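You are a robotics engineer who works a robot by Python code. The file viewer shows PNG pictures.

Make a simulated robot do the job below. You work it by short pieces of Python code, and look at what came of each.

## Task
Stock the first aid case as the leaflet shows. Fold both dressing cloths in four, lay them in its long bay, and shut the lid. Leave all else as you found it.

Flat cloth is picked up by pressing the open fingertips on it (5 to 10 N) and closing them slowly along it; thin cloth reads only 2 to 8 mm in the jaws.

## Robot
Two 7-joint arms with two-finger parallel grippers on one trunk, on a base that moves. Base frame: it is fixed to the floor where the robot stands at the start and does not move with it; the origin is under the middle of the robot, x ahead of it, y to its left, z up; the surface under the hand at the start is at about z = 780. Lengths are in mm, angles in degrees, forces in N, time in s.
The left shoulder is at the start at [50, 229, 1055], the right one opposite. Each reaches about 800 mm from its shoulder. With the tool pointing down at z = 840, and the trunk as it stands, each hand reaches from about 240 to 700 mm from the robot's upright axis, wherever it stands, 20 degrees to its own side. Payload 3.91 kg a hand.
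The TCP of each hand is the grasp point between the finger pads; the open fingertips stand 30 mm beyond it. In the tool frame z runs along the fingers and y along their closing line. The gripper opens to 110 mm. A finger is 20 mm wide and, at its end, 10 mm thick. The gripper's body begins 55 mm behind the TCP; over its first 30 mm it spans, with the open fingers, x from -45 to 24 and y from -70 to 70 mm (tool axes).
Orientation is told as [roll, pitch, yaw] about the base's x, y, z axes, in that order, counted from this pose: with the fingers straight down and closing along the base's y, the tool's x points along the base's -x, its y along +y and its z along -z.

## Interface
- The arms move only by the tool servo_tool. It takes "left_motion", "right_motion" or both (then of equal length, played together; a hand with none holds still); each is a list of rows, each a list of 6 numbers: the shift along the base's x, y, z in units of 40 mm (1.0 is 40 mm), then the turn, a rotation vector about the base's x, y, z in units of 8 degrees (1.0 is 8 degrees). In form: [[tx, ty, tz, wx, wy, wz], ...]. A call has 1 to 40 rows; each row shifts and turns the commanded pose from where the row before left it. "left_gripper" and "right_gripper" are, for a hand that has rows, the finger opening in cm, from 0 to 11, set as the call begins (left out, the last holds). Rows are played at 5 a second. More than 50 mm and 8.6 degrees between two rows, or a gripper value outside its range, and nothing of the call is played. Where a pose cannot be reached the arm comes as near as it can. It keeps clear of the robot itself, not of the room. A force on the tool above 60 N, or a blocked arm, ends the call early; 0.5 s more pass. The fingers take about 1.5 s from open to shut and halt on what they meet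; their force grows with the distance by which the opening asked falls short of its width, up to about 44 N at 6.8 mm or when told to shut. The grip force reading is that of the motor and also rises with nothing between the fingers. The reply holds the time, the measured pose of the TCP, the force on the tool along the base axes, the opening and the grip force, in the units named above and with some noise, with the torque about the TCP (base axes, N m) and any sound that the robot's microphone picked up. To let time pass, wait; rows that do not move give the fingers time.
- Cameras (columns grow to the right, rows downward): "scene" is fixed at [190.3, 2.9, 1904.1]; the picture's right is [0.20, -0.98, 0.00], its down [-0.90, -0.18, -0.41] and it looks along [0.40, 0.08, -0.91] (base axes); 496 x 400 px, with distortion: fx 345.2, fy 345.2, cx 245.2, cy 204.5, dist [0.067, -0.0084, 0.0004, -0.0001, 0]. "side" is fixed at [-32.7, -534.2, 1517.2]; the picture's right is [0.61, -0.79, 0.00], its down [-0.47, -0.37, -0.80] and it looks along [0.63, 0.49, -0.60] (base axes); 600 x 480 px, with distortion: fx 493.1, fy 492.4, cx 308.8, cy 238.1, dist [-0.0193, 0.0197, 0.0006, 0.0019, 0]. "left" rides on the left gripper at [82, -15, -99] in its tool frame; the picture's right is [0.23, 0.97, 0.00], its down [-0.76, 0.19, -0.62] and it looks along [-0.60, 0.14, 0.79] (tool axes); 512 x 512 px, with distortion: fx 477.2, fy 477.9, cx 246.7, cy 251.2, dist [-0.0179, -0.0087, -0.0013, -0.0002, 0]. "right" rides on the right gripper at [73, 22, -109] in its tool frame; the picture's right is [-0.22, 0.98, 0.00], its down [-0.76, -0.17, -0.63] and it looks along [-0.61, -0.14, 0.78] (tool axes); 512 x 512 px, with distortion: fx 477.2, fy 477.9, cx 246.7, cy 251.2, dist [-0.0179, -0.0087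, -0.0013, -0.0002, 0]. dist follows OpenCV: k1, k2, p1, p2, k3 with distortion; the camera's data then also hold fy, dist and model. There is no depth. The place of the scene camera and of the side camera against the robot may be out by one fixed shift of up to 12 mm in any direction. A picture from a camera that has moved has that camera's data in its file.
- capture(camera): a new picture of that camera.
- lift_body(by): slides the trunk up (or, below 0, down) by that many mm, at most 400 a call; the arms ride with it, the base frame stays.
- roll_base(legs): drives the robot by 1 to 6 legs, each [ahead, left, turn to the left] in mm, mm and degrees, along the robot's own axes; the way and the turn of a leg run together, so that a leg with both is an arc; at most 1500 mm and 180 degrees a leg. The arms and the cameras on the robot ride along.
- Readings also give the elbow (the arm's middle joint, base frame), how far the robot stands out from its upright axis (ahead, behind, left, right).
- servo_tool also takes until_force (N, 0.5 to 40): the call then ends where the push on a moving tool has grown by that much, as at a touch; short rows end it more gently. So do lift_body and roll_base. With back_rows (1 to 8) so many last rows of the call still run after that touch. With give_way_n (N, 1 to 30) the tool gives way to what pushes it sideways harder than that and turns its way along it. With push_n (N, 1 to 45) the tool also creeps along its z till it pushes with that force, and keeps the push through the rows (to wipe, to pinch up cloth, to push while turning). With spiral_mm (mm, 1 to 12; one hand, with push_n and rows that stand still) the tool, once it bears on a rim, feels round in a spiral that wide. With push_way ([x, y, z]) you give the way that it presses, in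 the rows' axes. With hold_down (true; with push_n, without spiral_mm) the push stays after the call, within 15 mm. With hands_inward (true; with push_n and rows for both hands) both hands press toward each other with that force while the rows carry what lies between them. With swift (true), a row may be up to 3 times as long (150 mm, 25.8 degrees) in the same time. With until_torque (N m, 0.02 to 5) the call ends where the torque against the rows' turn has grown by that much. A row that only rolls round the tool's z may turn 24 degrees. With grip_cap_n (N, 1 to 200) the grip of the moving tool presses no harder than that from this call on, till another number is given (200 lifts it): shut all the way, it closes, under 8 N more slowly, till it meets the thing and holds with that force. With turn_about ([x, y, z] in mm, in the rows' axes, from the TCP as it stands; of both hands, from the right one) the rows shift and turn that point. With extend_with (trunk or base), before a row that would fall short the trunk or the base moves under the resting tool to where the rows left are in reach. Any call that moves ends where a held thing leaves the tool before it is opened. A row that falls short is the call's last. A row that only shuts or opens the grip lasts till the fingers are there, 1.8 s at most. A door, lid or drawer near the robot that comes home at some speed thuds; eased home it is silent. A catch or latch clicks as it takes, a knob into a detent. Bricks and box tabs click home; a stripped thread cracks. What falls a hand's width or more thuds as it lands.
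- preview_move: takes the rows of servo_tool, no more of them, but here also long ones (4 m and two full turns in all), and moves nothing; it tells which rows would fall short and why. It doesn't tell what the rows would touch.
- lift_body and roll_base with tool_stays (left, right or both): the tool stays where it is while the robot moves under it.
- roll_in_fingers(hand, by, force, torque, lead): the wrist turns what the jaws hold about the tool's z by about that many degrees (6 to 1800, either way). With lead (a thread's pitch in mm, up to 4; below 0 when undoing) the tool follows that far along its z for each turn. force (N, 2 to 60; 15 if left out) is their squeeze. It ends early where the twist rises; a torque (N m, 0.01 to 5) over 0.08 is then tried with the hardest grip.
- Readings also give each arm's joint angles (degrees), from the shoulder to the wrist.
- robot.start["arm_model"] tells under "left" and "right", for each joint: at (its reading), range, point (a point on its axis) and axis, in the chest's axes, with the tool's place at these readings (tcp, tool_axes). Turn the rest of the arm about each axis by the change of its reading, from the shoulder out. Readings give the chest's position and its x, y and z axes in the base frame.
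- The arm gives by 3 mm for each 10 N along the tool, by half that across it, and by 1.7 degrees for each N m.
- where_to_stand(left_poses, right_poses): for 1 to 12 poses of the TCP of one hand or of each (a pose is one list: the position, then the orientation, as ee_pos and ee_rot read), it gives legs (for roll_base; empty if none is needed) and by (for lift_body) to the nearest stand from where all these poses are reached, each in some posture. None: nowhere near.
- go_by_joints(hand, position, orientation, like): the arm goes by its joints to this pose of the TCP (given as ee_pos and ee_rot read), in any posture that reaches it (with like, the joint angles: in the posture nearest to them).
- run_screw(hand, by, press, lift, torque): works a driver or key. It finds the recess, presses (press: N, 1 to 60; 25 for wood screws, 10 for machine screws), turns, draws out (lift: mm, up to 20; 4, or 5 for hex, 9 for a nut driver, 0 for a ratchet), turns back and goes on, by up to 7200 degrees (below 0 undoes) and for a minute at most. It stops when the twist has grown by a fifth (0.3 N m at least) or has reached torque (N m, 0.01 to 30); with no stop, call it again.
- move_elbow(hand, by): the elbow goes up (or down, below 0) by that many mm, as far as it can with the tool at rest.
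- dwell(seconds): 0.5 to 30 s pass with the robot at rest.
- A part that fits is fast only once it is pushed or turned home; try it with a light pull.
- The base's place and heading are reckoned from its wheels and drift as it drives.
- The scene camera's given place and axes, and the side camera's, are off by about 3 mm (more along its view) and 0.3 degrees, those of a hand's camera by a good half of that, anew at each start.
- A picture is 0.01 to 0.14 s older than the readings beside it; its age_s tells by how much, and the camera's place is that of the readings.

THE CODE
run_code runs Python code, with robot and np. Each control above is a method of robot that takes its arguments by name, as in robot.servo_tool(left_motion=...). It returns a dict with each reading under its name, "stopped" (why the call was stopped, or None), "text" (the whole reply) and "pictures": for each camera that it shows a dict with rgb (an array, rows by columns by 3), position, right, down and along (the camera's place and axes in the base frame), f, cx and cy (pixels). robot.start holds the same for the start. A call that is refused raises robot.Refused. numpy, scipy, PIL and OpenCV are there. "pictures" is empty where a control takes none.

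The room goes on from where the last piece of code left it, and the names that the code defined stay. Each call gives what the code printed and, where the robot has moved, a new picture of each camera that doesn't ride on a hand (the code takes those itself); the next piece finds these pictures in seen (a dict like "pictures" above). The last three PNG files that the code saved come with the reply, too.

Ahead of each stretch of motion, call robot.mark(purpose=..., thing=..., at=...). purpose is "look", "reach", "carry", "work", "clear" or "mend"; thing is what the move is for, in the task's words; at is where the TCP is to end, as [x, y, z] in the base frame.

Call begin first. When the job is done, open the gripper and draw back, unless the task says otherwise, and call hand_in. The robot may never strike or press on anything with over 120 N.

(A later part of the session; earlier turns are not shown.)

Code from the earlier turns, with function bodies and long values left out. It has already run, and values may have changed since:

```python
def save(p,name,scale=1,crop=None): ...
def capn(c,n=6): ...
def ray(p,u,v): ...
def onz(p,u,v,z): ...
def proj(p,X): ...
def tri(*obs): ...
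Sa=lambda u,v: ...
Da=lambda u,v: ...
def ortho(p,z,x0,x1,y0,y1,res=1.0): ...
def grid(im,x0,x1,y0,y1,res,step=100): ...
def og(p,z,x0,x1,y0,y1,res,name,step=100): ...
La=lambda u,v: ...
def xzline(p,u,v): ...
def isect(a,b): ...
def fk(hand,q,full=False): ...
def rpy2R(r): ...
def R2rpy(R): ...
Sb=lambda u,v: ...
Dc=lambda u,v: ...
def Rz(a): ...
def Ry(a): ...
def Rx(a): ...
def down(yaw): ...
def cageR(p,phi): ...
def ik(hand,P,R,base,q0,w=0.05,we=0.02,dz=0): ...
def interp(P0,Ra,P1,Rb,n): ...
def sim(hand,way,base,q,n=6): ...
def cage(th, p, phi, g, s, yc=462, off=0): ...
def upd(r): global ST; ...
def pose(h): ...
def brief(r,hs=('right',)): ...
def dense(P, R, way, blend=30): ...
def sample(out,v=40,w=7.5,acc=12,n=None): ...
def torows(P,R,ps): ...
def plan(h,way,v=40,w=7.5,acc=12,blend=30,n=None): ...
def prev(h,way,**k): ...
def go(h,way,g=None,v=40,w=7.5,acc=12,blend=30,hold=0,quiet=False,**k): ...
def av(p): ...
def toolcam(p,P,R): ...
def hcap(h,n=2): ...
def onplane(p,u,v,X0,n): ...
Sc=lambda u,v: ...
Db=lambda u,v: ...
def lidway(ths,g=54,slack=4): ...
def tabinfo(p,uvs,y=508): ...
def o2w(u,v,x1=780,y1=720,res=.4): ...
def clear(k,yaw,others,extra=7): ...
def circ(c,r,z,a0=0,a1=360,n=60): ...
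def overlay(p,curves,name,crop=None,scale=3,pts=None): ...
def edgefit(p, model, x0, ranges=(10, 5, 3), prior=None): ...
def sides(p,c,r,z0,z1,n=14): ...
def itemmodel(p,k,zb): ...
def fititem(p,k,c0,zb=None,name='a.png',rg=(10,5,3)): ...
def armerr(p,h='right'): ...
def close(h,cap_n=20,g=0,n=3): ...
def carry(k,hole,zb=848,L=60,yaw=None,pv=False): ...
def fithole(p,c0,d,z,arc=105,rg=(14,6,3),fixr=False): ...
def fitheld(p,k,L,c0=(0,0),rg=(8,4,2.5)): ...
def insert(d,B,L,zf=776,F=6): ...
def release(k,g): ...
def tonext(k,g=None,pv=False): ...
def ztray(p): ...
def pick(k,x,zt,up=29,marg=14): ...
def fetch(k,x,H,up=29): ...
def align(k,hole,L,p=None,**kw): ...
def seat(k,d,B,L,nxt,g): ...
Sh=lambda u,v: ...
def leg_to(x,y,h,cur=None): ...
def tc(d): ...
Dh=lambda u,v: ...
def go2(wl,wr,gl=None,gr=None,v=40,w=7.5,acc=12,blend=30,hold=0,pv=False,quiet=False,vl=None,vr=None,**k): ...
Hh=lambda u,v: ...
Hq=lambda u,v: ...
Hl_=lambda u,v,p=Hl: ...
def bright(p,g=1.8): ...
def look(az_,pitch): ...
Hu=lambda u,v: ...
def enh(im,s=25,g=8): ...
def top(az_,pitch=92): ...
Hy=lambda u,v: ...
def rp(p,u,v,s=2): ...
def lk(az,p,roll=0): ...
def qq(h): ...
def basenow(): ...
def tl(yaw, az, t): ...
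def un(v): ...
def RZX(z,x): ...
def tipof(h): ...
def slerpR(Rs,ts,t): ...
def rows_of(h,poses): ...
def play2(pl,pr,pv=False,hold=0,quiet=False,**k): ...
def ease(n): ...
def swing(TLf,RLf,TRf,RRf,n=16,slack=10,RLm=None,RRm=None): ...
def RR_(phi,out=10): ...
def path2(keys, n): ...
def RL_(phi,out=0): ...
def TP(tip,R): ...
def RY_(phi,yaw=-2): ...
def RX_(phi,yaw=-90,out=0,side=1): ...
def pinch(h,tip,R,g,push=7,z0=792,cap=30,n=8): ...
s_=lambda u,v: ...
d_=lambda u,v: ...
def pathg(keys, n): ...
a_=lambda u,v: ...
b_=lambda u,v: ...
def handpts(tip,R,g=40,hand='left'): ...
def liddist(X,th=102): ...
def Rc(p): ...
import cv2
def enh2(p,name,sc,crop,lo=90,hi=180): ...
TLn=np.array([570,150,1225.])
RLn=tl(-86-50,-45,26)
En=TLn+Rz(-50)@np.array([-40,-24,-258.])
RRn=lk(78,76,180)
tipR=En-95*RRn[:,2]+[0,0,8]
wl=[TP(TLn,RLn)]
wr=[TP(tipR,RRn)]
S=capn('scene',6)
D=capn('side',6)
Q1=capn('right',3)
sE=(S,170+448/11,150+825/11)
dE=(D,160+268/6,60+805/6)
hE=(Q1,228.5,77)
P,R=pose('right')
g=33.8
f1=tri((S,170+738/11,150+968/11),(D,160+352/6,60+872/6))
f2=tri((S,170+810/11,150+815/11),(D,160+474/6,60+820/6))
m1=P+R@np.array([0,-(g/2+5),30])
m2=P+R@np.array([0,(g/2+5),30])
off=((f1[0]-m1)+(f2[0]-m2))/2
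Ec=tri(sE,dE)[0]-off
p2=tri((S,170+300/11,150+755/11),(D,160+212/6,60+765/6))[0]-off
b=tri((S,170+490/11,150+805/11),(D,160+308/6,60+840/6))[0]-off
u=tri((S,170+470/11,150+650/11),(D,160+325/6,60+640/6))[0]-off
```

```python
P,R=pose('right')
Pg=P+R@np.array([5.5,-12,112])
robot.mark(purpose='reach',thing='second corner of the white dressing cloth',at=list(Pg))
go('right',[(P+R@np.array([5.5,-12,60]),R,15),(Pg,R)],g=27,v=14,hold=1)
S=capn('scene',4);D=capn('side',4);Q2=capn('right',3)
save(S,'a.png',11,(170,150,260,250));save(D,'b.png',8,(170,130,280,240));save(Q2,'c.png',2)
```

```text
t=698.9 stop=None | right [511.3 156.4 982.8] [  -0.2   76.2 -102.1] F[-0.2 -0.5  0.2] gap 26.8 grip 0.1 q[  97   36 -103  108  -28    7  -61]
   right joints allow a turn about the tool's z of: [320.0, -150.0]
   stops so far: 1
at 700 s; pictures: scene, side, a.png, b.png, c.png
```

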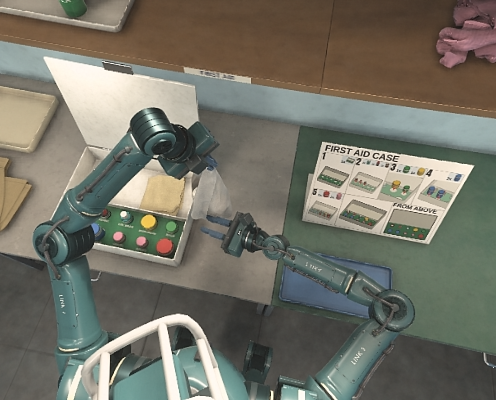

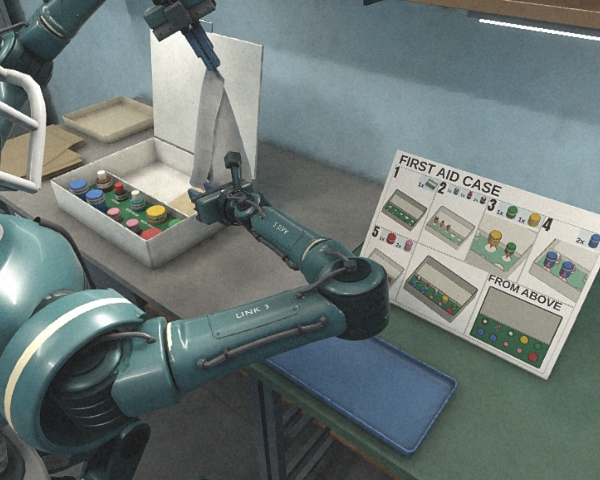

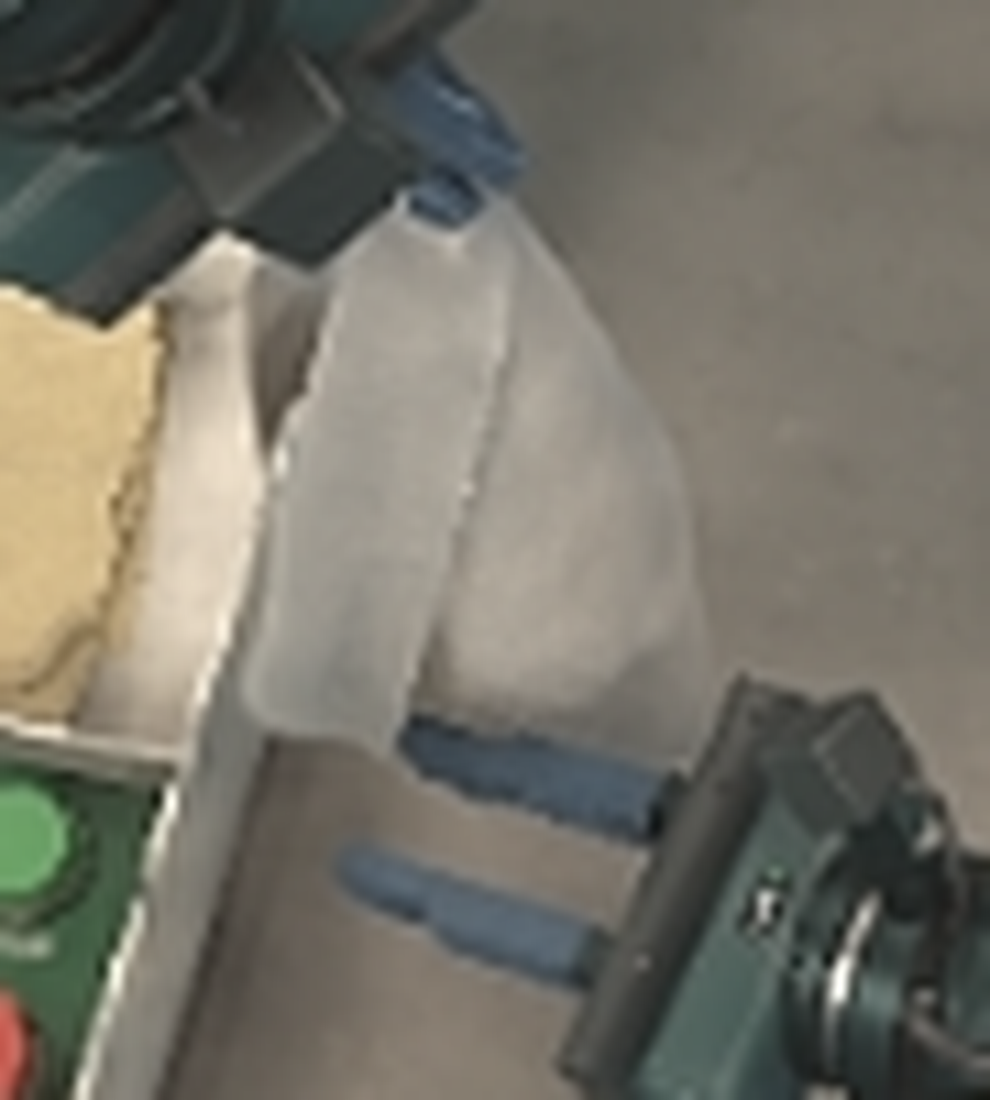

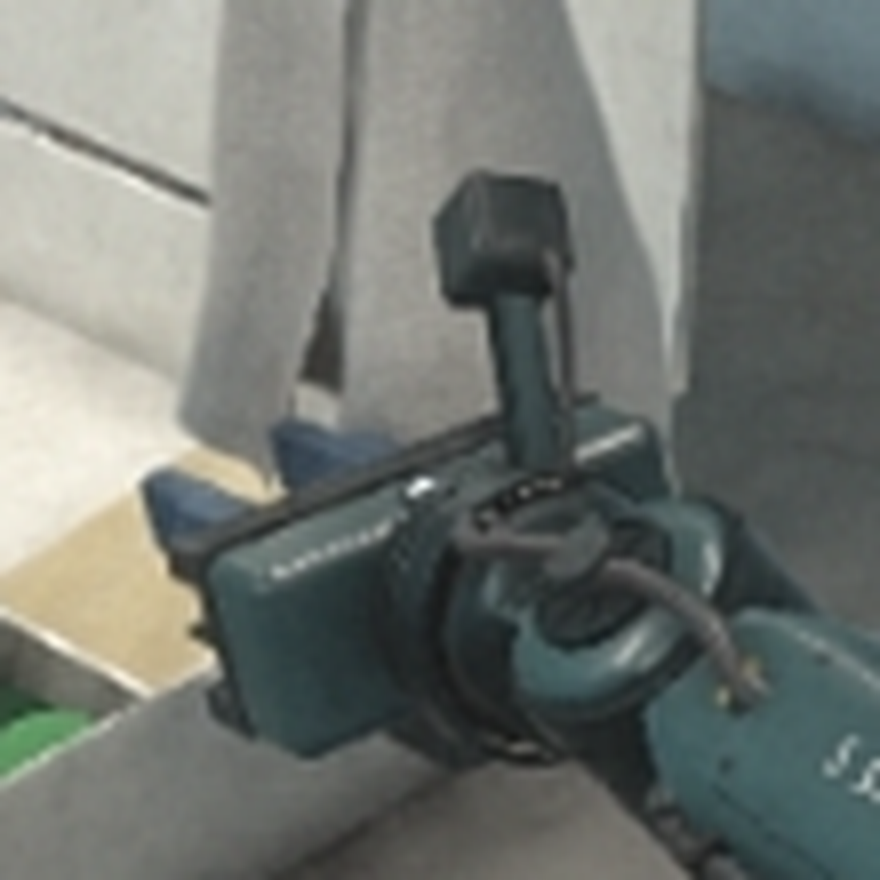

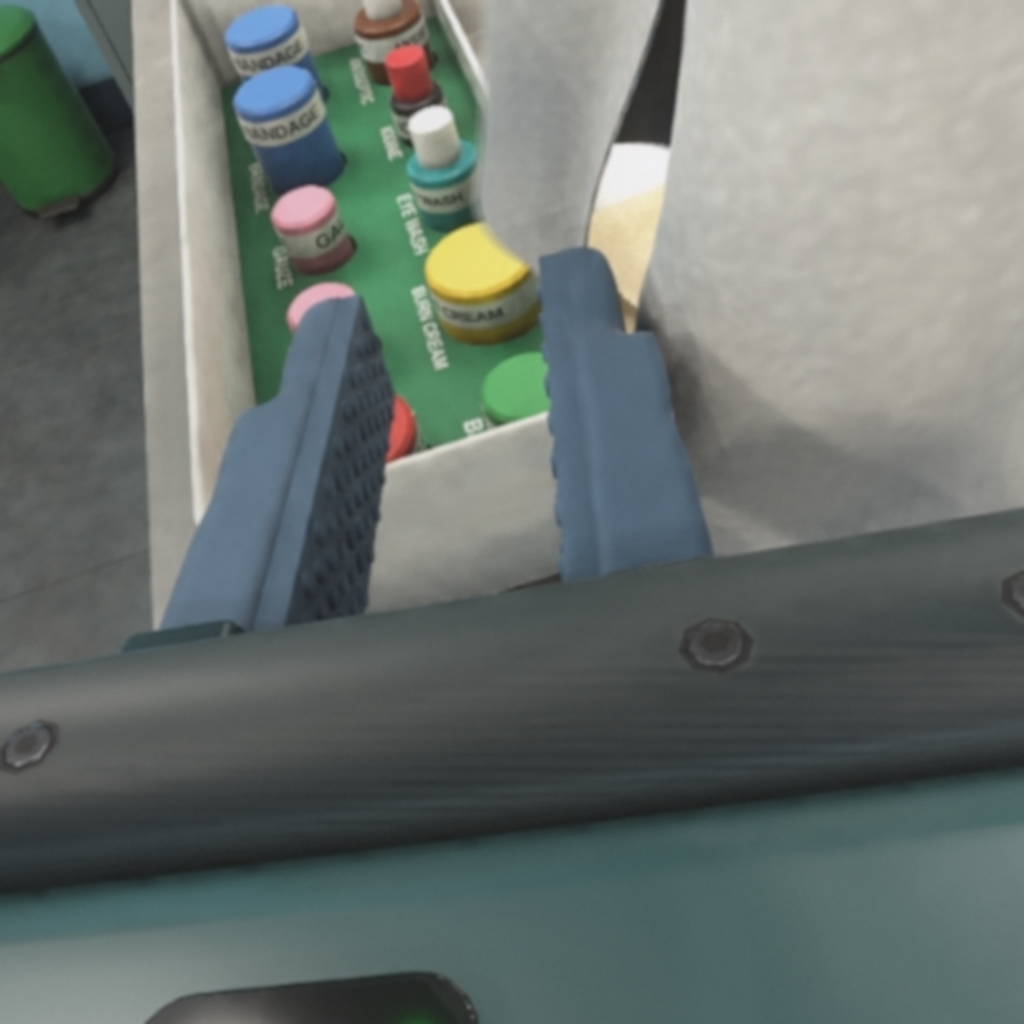

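```python
P,R=pose('right')
Ec=tri((S,170+400/11,150+772/11),(D,170+272/8,130+490/8));print(Ec,R.T@(Ec[0]-off-P))
piv=P+R@np.array([0,18,30]);Rn=lk(60,76,180)
Pn=piv+R@np.array([0,0,-4])-Rn@np.array([0,18,30])
r=prev('right',[(Pn,Rn)],v=10,w=4)
if 'every row' in r['text']:
    go('right',[(Pn,Rn)],v=10,w=4,hold=2)
    S=capn('scene',4);D=capn('side',4);Q3=capn('right',3)
    save(S,'a.png',11,(170,150,260,250));save(D,'b.png',8,(170,130,280,240));save(Q3,'c.png',2)
```

```text
(array([527.4, 182.9, 977.9]), [2.6, 2.6]) [-7.3 14.1 29. ]
6 every row is in reach
t=702.0 stop=None | right [503.6 160.6 984. ] [   0.6   76.  -119.5] F[-0.1 -0.3  0.7] gap 26.8 grip 0.1 q[ 115   28 -122  120  -15  -25  -56]
   right joints allow a turn about the tool's z of: [360.0, -160.0]
   stops so far: 1
at 703 s; pictures: scene, side, a.png, b.png, c.png
```

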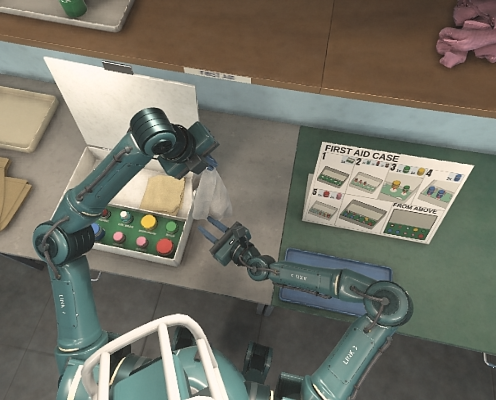

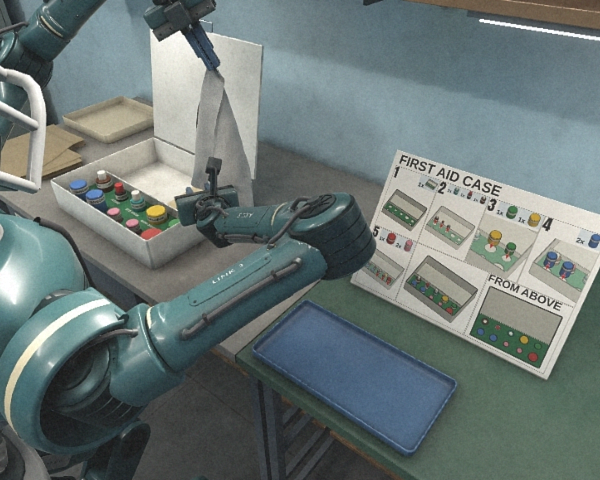

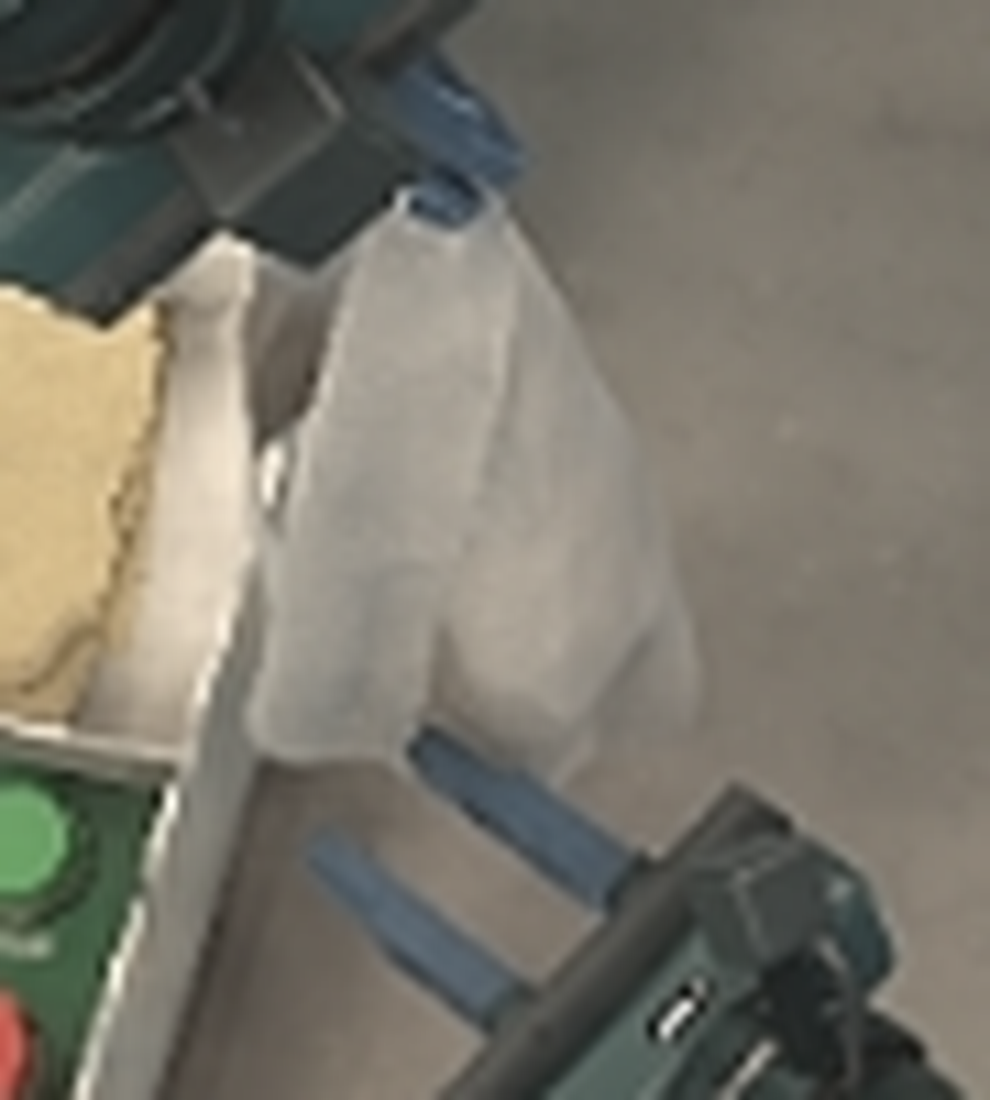

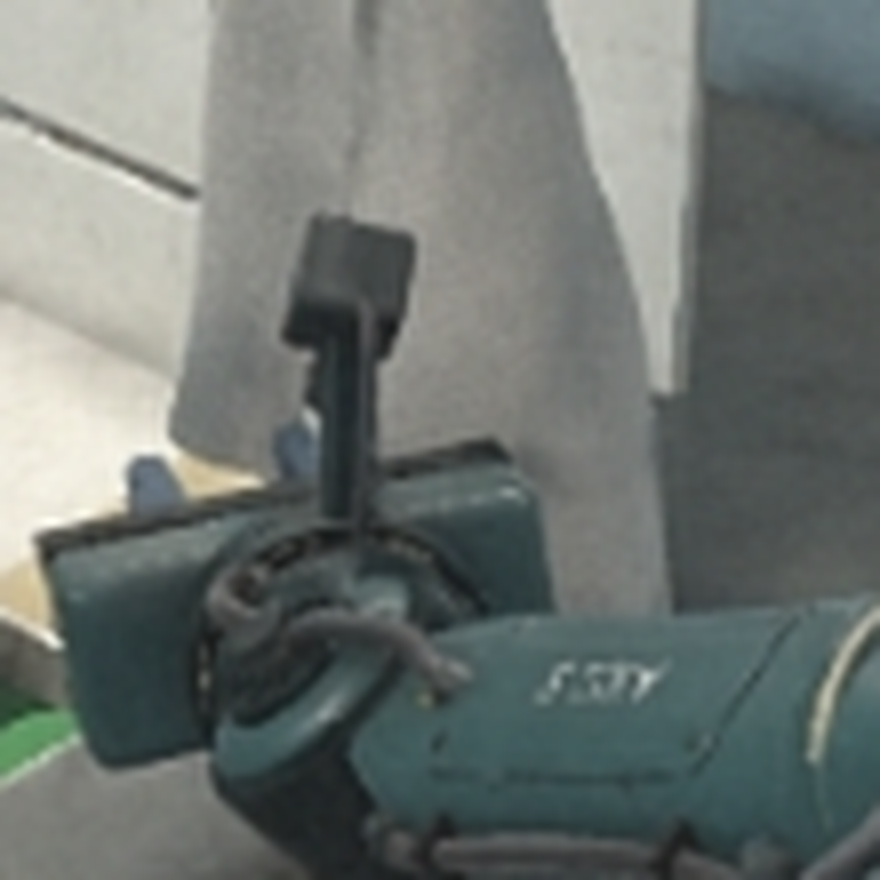

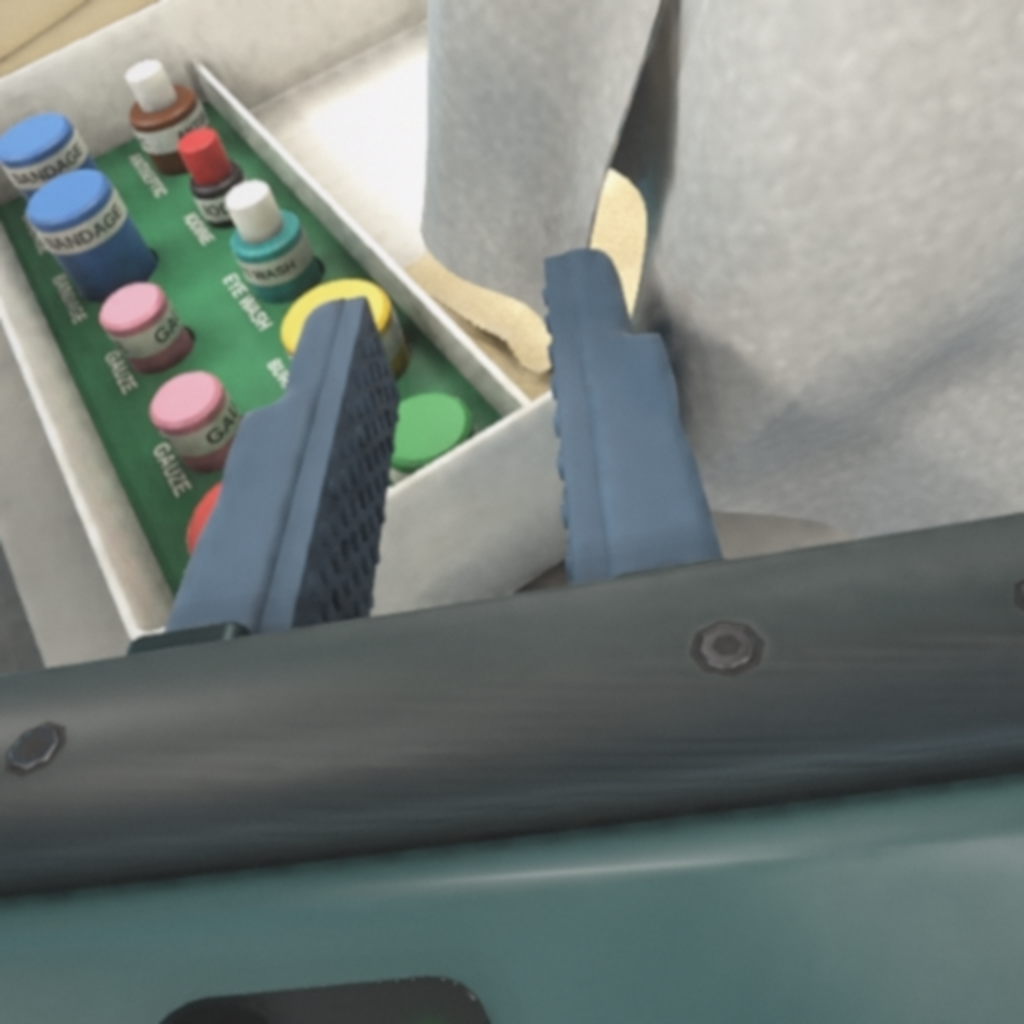

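```python
P,R=pose('right')
go('right',[(P+R@np.array([0,11,-3]),R)],v=6,hold=2)
S=capn('scene',4);Q4=capn('right',3)
save(S,'a.png',11,(170,150,260,250));save(Q4,'c.png',2)
```

```text
t=703.5 stop=None | right [512.  153.2 984.4] [   0.6   76.  -119.4] F[-0.4 -0.1  0.7] gap 26.8 grip 0.1 q[ 114   30 -121  119  -16  -23  -56]
   right joints allow a turn about the tool's z of: [360.0, -160.0]
   stops so far: 1
at 704 s; pictures: scene, side, a.png, c.png
```

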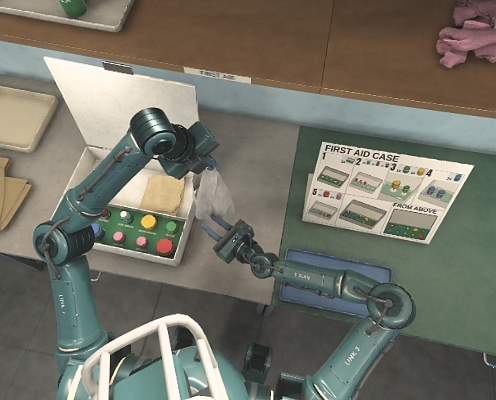

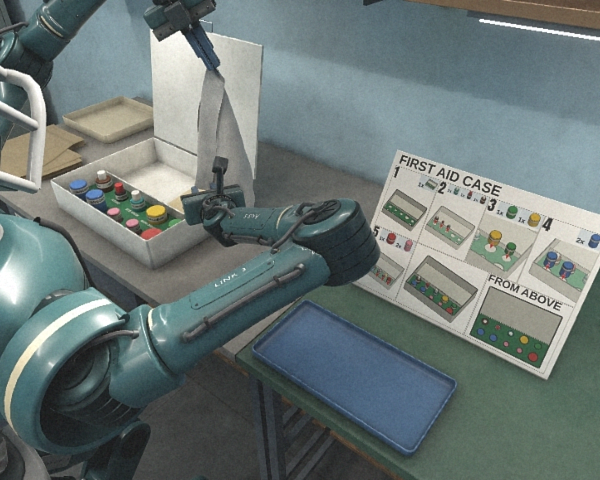

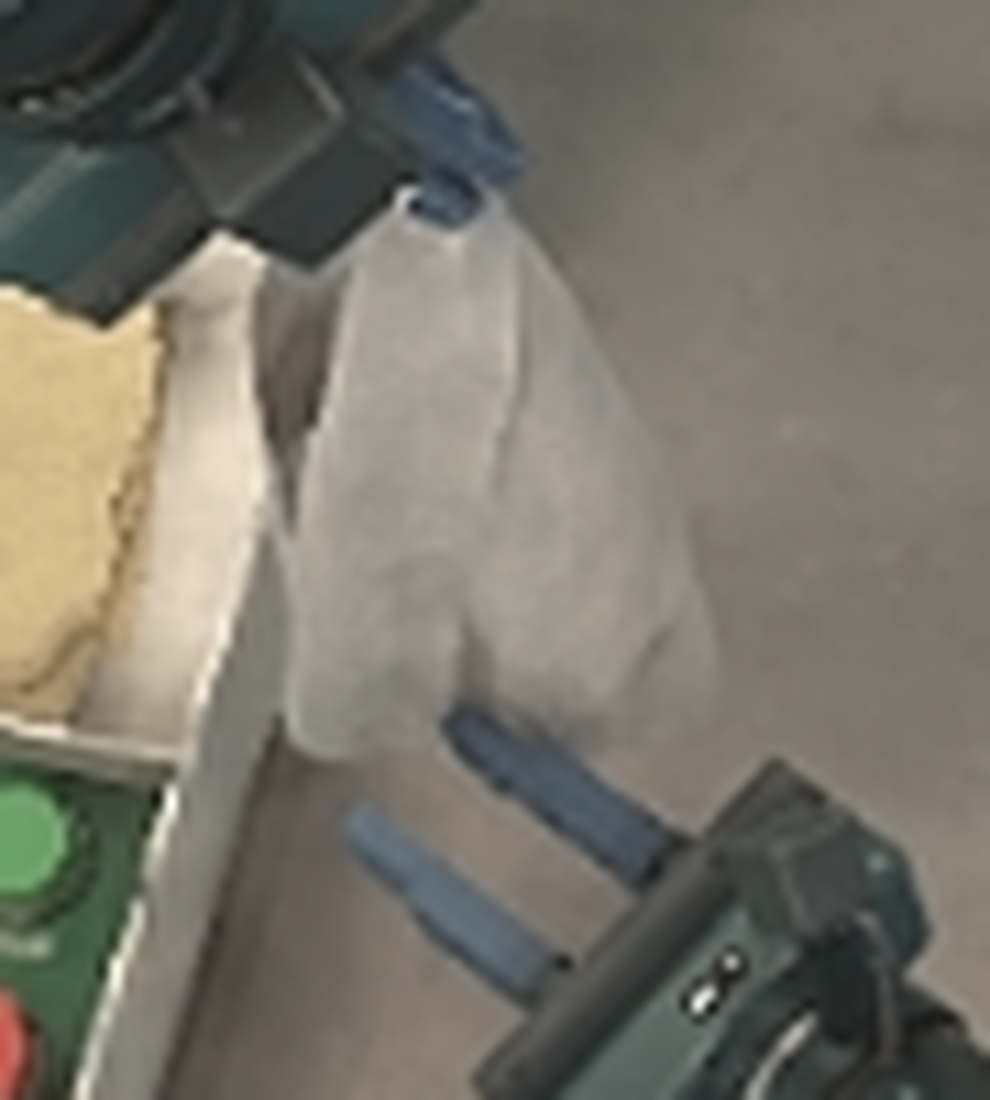

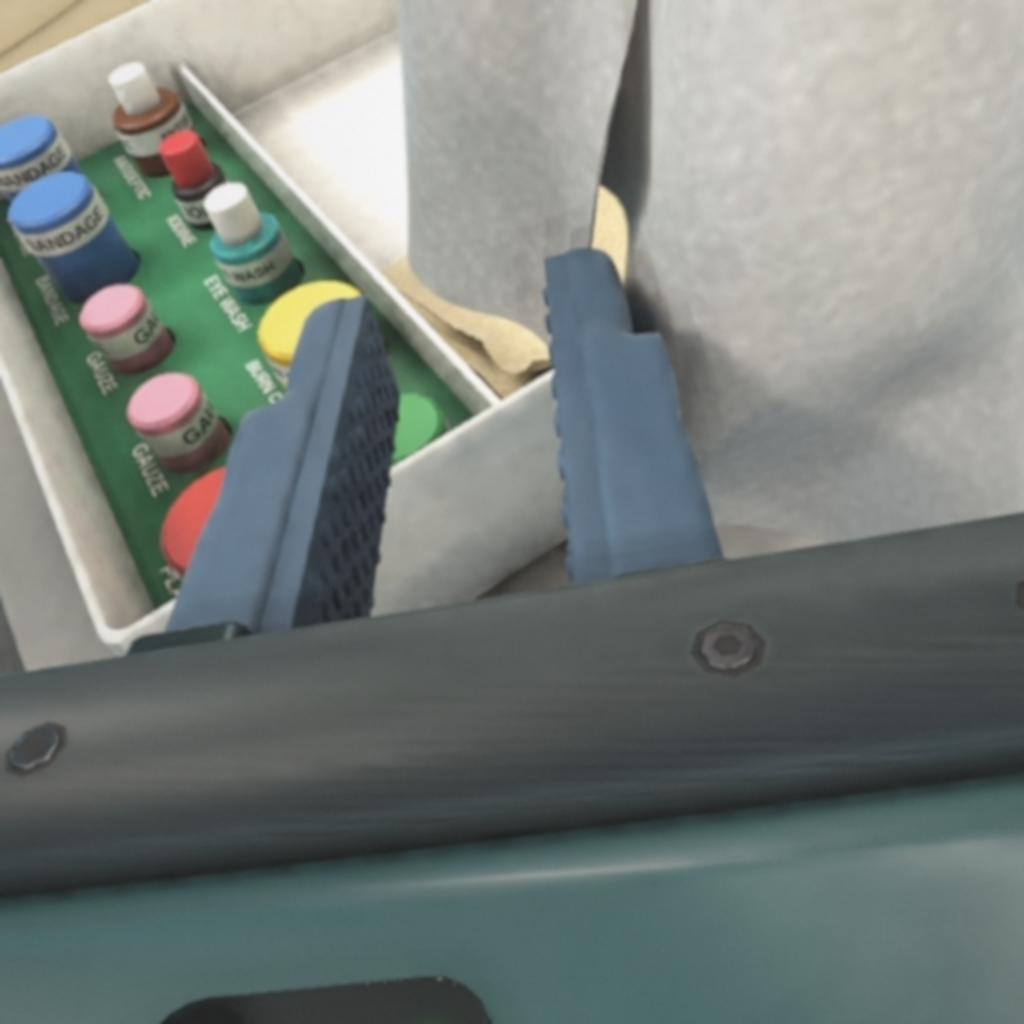

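```python
P,R=pose('right')
robot.mark(purpose='mend',thing='second corner of the white dressing cloth',at=list(P+R@np.array([-4,-13,-26])))
go('right',[(P+R@np.array([-4,-13,-26]),R)],v=8,hold=4)
S=capn('scene',4);D=capn('side',4);Q5=capn('right',3)
save(S,'a.png',11,(170,150,260,250));save(D,'b.png',8,(170,130,280,240));save(Q5,'c.png',2)
```

```text
t=706.0 stop=None | right [487.2 136.6 987. ] [   0.5   76.  -119.5] F[-0.5 -0.2  0.5] gap 26.8 grip 0.2 q[ 116   33 -123  126  -16  -25  -57]
   right joints allow a turn about the tool's z of: [360.0, -160.0]
   stops so far: 1
at 706 s; pictures: scene, side, a.png, b.png, c.png
```

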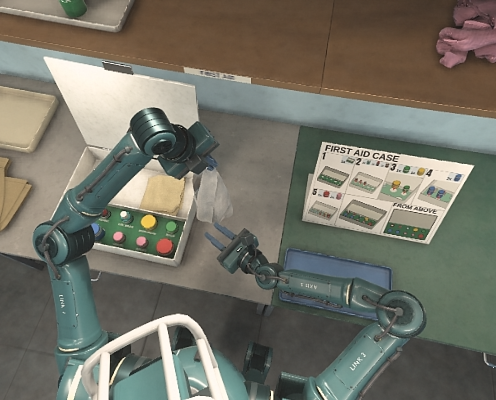

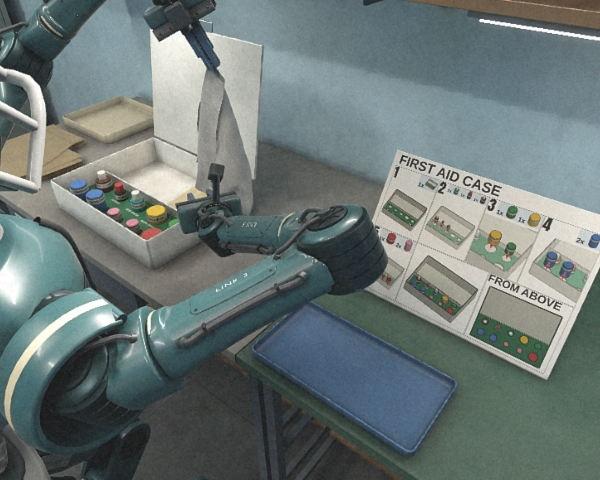

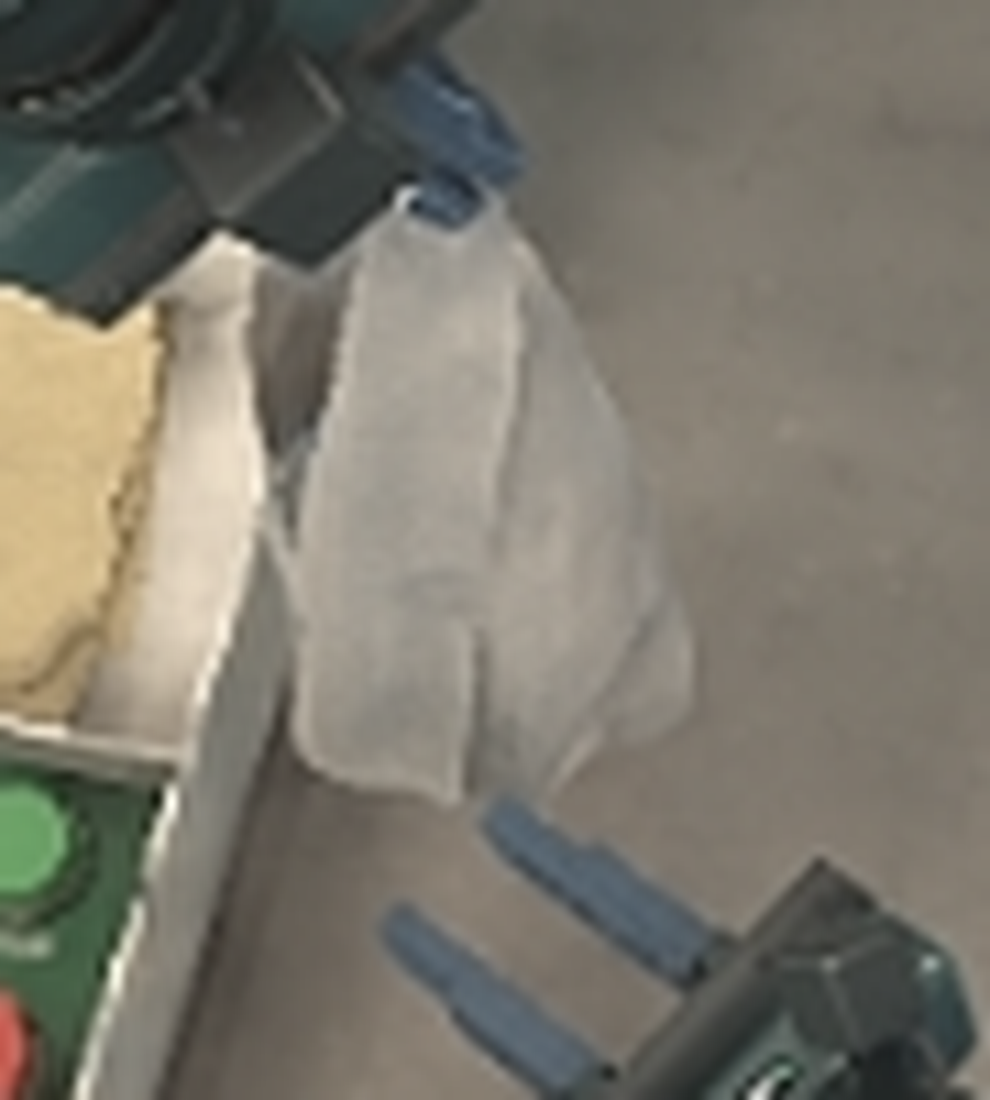

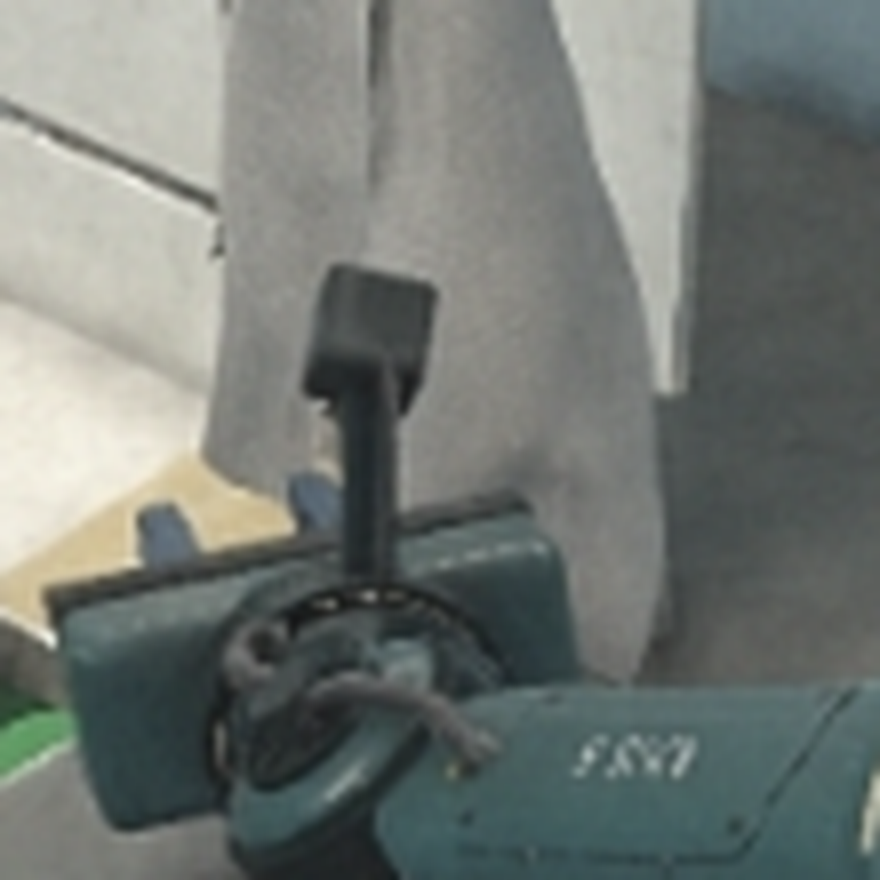

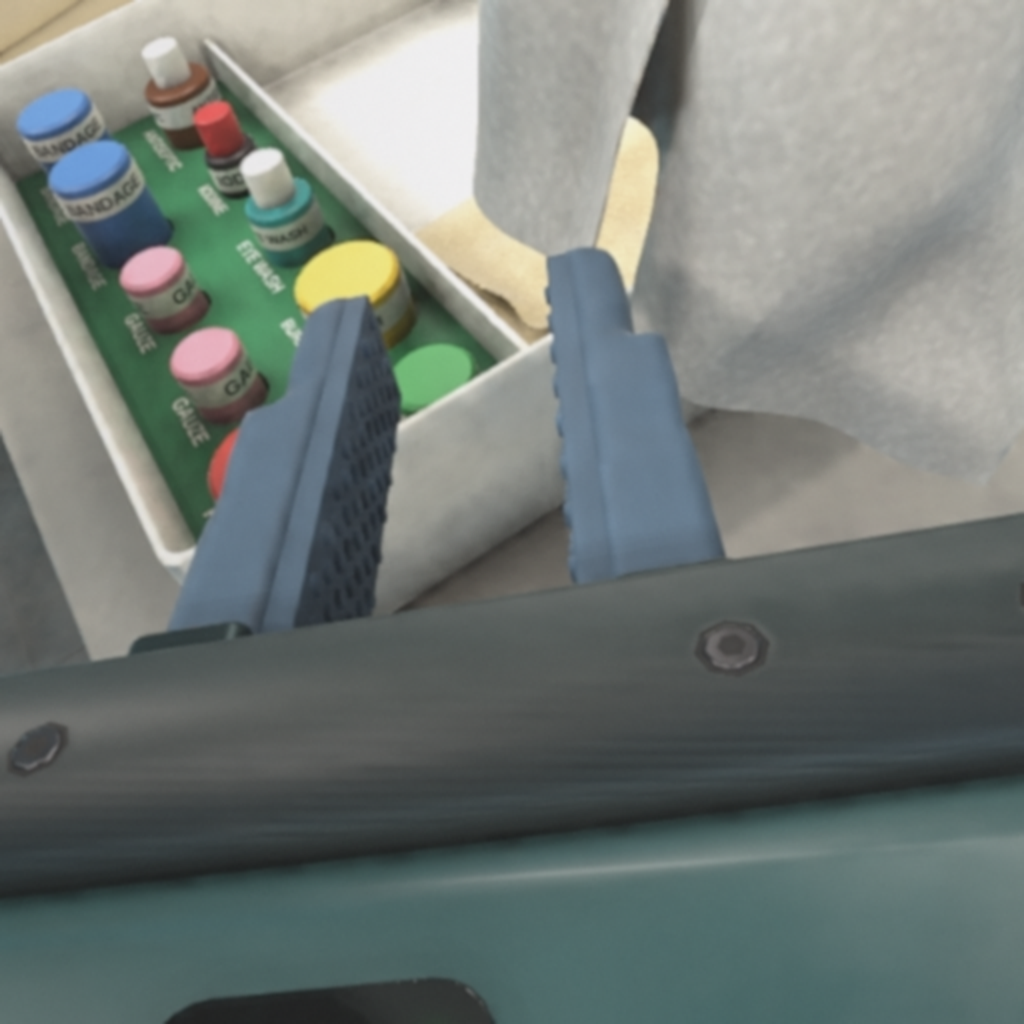

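```python
def shifted(p,o):
    q=dict(p);q['position']=list(np.array(p['position'])-o);return q
P,R=pose('right')
ft=P+R@np.array([0,18.4,30]);print('finger in scene',(proj(shifted(S,off),ft)-[170,150])*11, (proj(shifted(S,off),P+R@np.array([0,-18.4,30]))-[170,150])*11)
Ss=shifted(S,off)
def match(pa,ua,pb,poly):
    poly=np.array(poly,float);best=None
    for i in range(len(poly)-1):
        for t in np.linspace(0,1,25):
            q=poly[i]+(poly[i+1]-poly[i])*t;X,res=tri((pa,*ua),(pb,*q))
            o,d=ray(pa,*ua);e=np.linalg.norm(np.cross(X-o,d))
            if best is None or e<best[0]: best=(e,X)
    return np.round(best[1],1),round(best[0],1)
polyS=np.array([(458,808),(466,750),(471,700),(470,625),(490,500)])/11+[170,150]
for u in [(598,245),(606,205),(615,165),(632,115),(650,55)]: print('edge',u,match(Q5,np.array(u)/2,Ss,polyS))
polyQ1=np.array([(457,154),(472,125),(488,85),(497,40),(505,0)])/2
for u in [(598,245),(606,205),(615,165)]: print('edge Q1',u,match(Q5,np.array(u)/2,Q1,polyQ1))
polyB=np.array([(560,260),(535,225),(532,195),(541,160),(545,80),(552,0)])/2
for u in [(634,310),(640,260),(655,200),(660,150)]: print('body',u,match(Q5,np.array(u)/2,Q1,polyB))
print(Q1['position'],Q5['position'])
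```

```text
finger in scene [491.2 813.5] [391.5 915.5]
edge (598, 245) (array([525.2, 162. , 980.7]), np.float64(0.0))
edge (606, 205) (array([527.3, 161.3, 987.8]), np.float64(0.1))
edge (615, 165) (array([529.8, 160.8, 994.1]), np.float64(0.1))
edge (632, 115) (array([ 533.6,  160.5, 1000.8]), np.float64(0.0))
edge (650, 55) (array([ 537.3,  160.1, 1008.5]), np.float64(0.1))
edge Q1 (598, 245) (array([522.3, 157.3, 985.2]), np.float64(0.0))
edge Q1 (606, 205) (array([526.1, 159.4, 989.4]), np.float64(0.0))
edge Q1 (615, 165) (array([528.8, 159.5, 995.1]), np.float64(0.1))
body (634, 310) (array([533.8, 167.2, 957. ]), np.float64(0.0))
body (640, 260) (array([537. , 168.1, 966.4]), np.float64(0.1))
body (655, 200) (array([539. , 164.4, 980.6]), np.float64(0.2))
body (660, 150) (array([541.4, 165.2, 988.5]), np.float64(0.0))
[ 498.7  -40.9 1101. ] [ 459.6   52.5 1082.8]
at 706 s; pictures: none, as the robot has not moved
```

```python
Rg=lk(85,76,200);Q=np.array([523.4,161.3,979.5])
Pg=Q+Rg[:,1]*(3-13.5)-13*Rg[:,2]
way=[(Pg-29*Rg[:,2],Rg)]
r=prev('right',way+[(Pg,Rg)],v=10,w=5)
if 'every row' in r['text']:
    robot.mark(purpose='reach',thing='second corner of the white dressing cloth',at=list(Pg))
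    go('right',way,v=10,w=5,hold=1)
    S=capn('scene',4);Q6=capn('right',3)
    save(S,'a.png',11,(170,150,260,250))
    im=Q6['rgb'].copy();im=cv2.resize(im,None,fx=2,fy=2,interpolation=cv2.INTER_CUBIC)
    for yy in (13.5,23.5):
        pts=[proj(Q6,Pg+Rg@np.array([x,yy,13]))*2 for x in (-10,10,25)]
        for a,b in zip(pts[:-1],pts[1:]): cv2.line(im,tuple(int(v) for v in a+.5),tuple(int(v) for v in b+.5),(255,0,0),1)
    cv2.imwrite('c.png',im[:,:,::-1])
```

```text
9 every row is in reach
t=707.9 stop=None | right [510.2 123.1 993.6] [ -54.3   65.4 -151.9] F[-0.1 -0.3  0.2] gap 26.8 grip 0.1 q[  96   41 -101  106  -17   21  -54]
   right joints allow a turn about the tool's z of: [290.0, -150.0]
   stops so far: 1
at 708 s; pictures: scene, side, a.png, c.png
```

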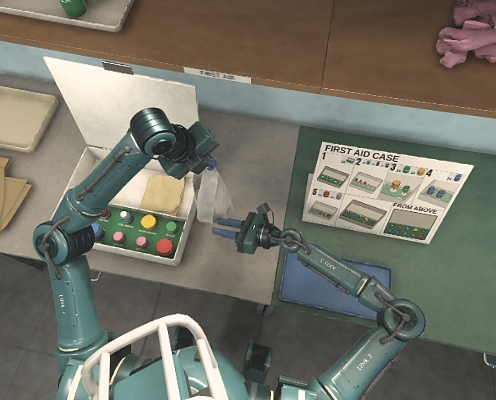

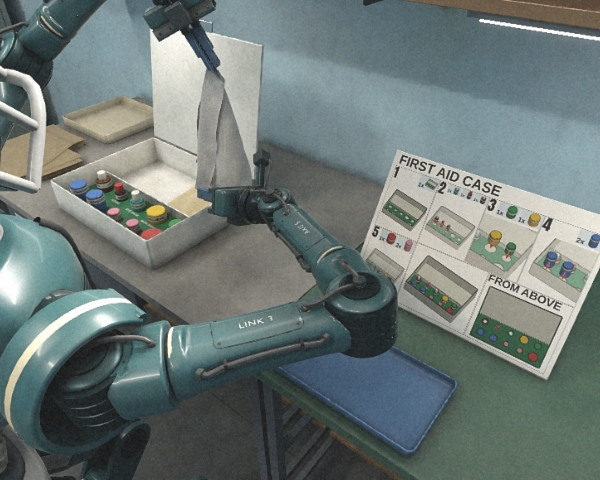

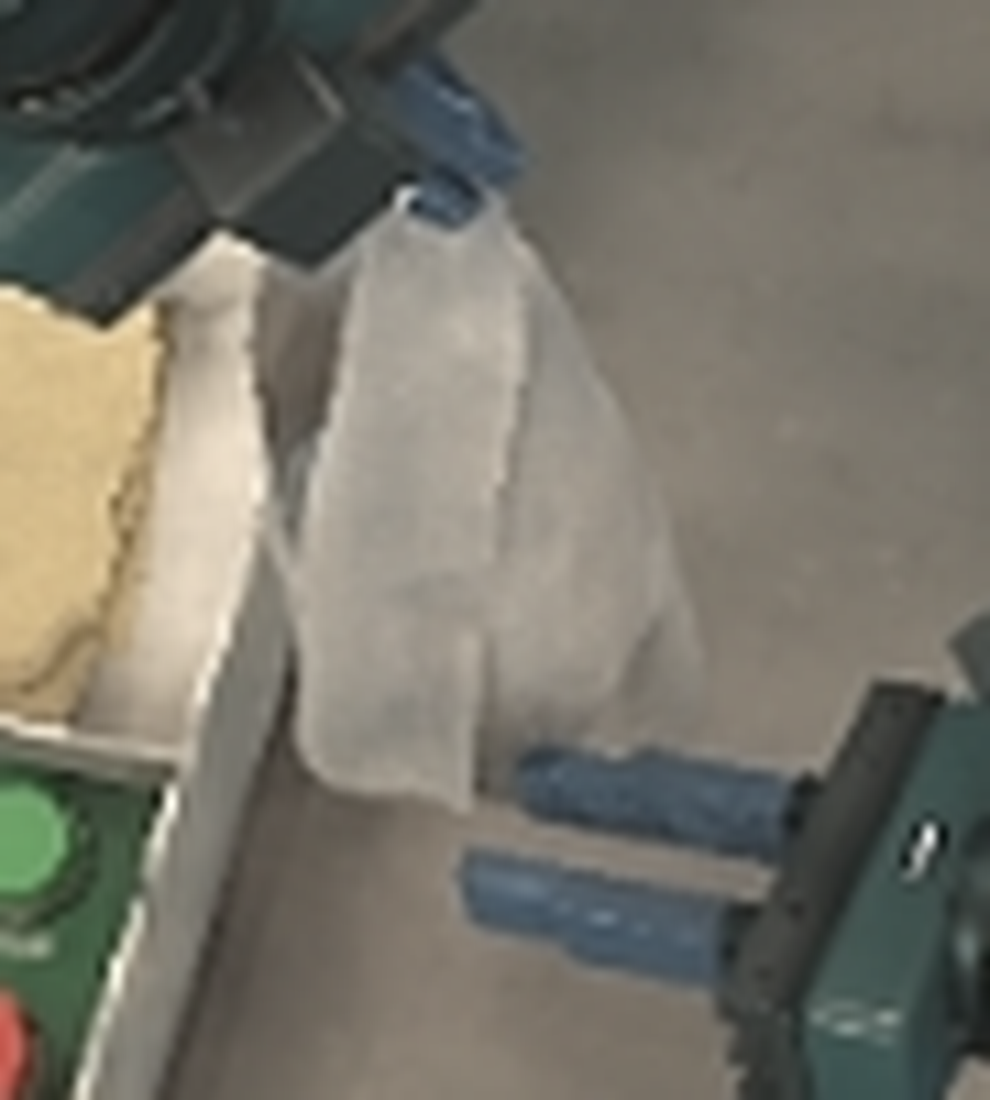

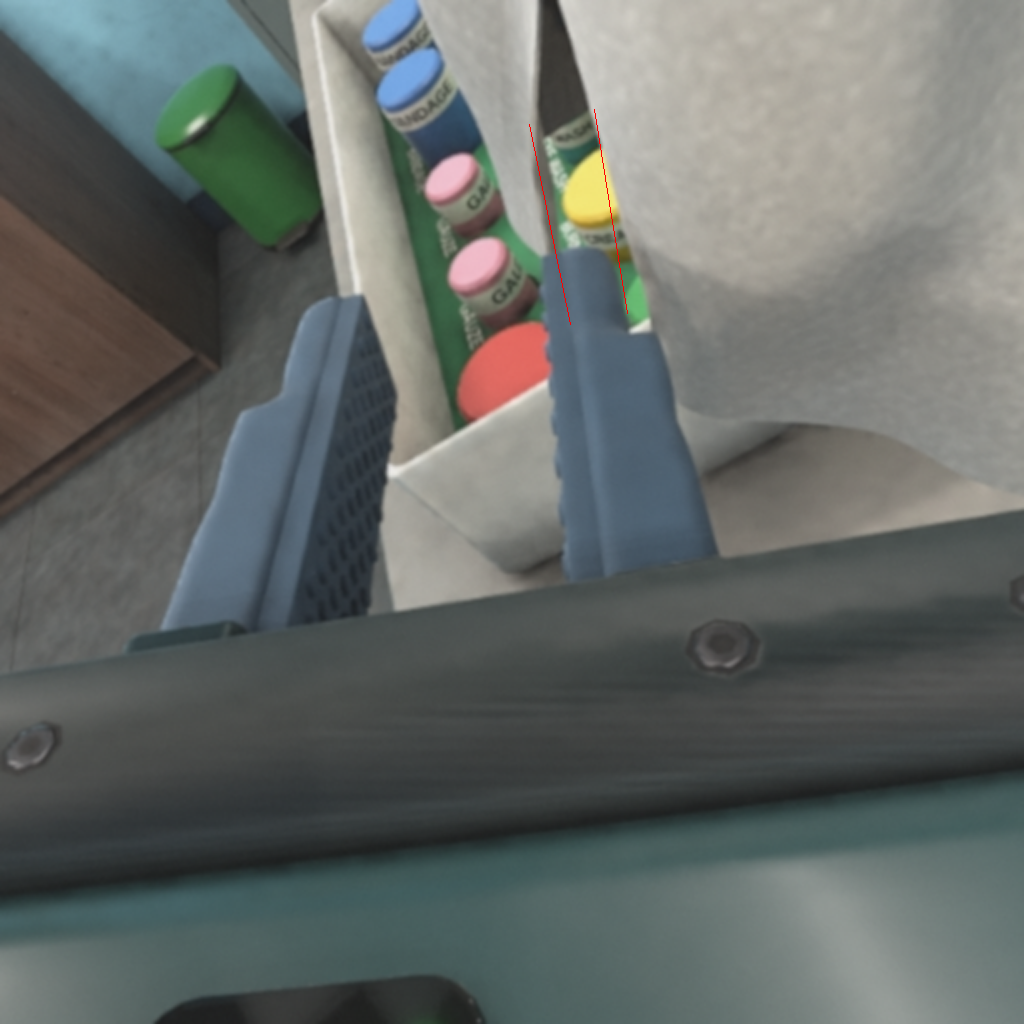

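```python
P,R=pose('right')
go('right',[(P+R@np.array([-1,3,5]),R,3),(P+R@np.array([-2,2.5,28]),R)],v=12,hold=1)
S=capn('scene',4);Q7=capn('right',3)
save(S,'a.png',11,(170,150,260,250));save(Q7,'c.png',2)
```

```text
t=709.1 stop=None | right [514.8 148.9 984. ] [ -54.1   65.5 -151.8] F[-0.1 -0.5  0.2] gap 26.8 grip 0.1 q[  95   36 -100  103  -17   19  -54]
   right joints allow a turn about the tool's z of: [290.0, -160.0]
   stops so far: 1
at 709 s; pictures: scene, side, a.png, c.png
```

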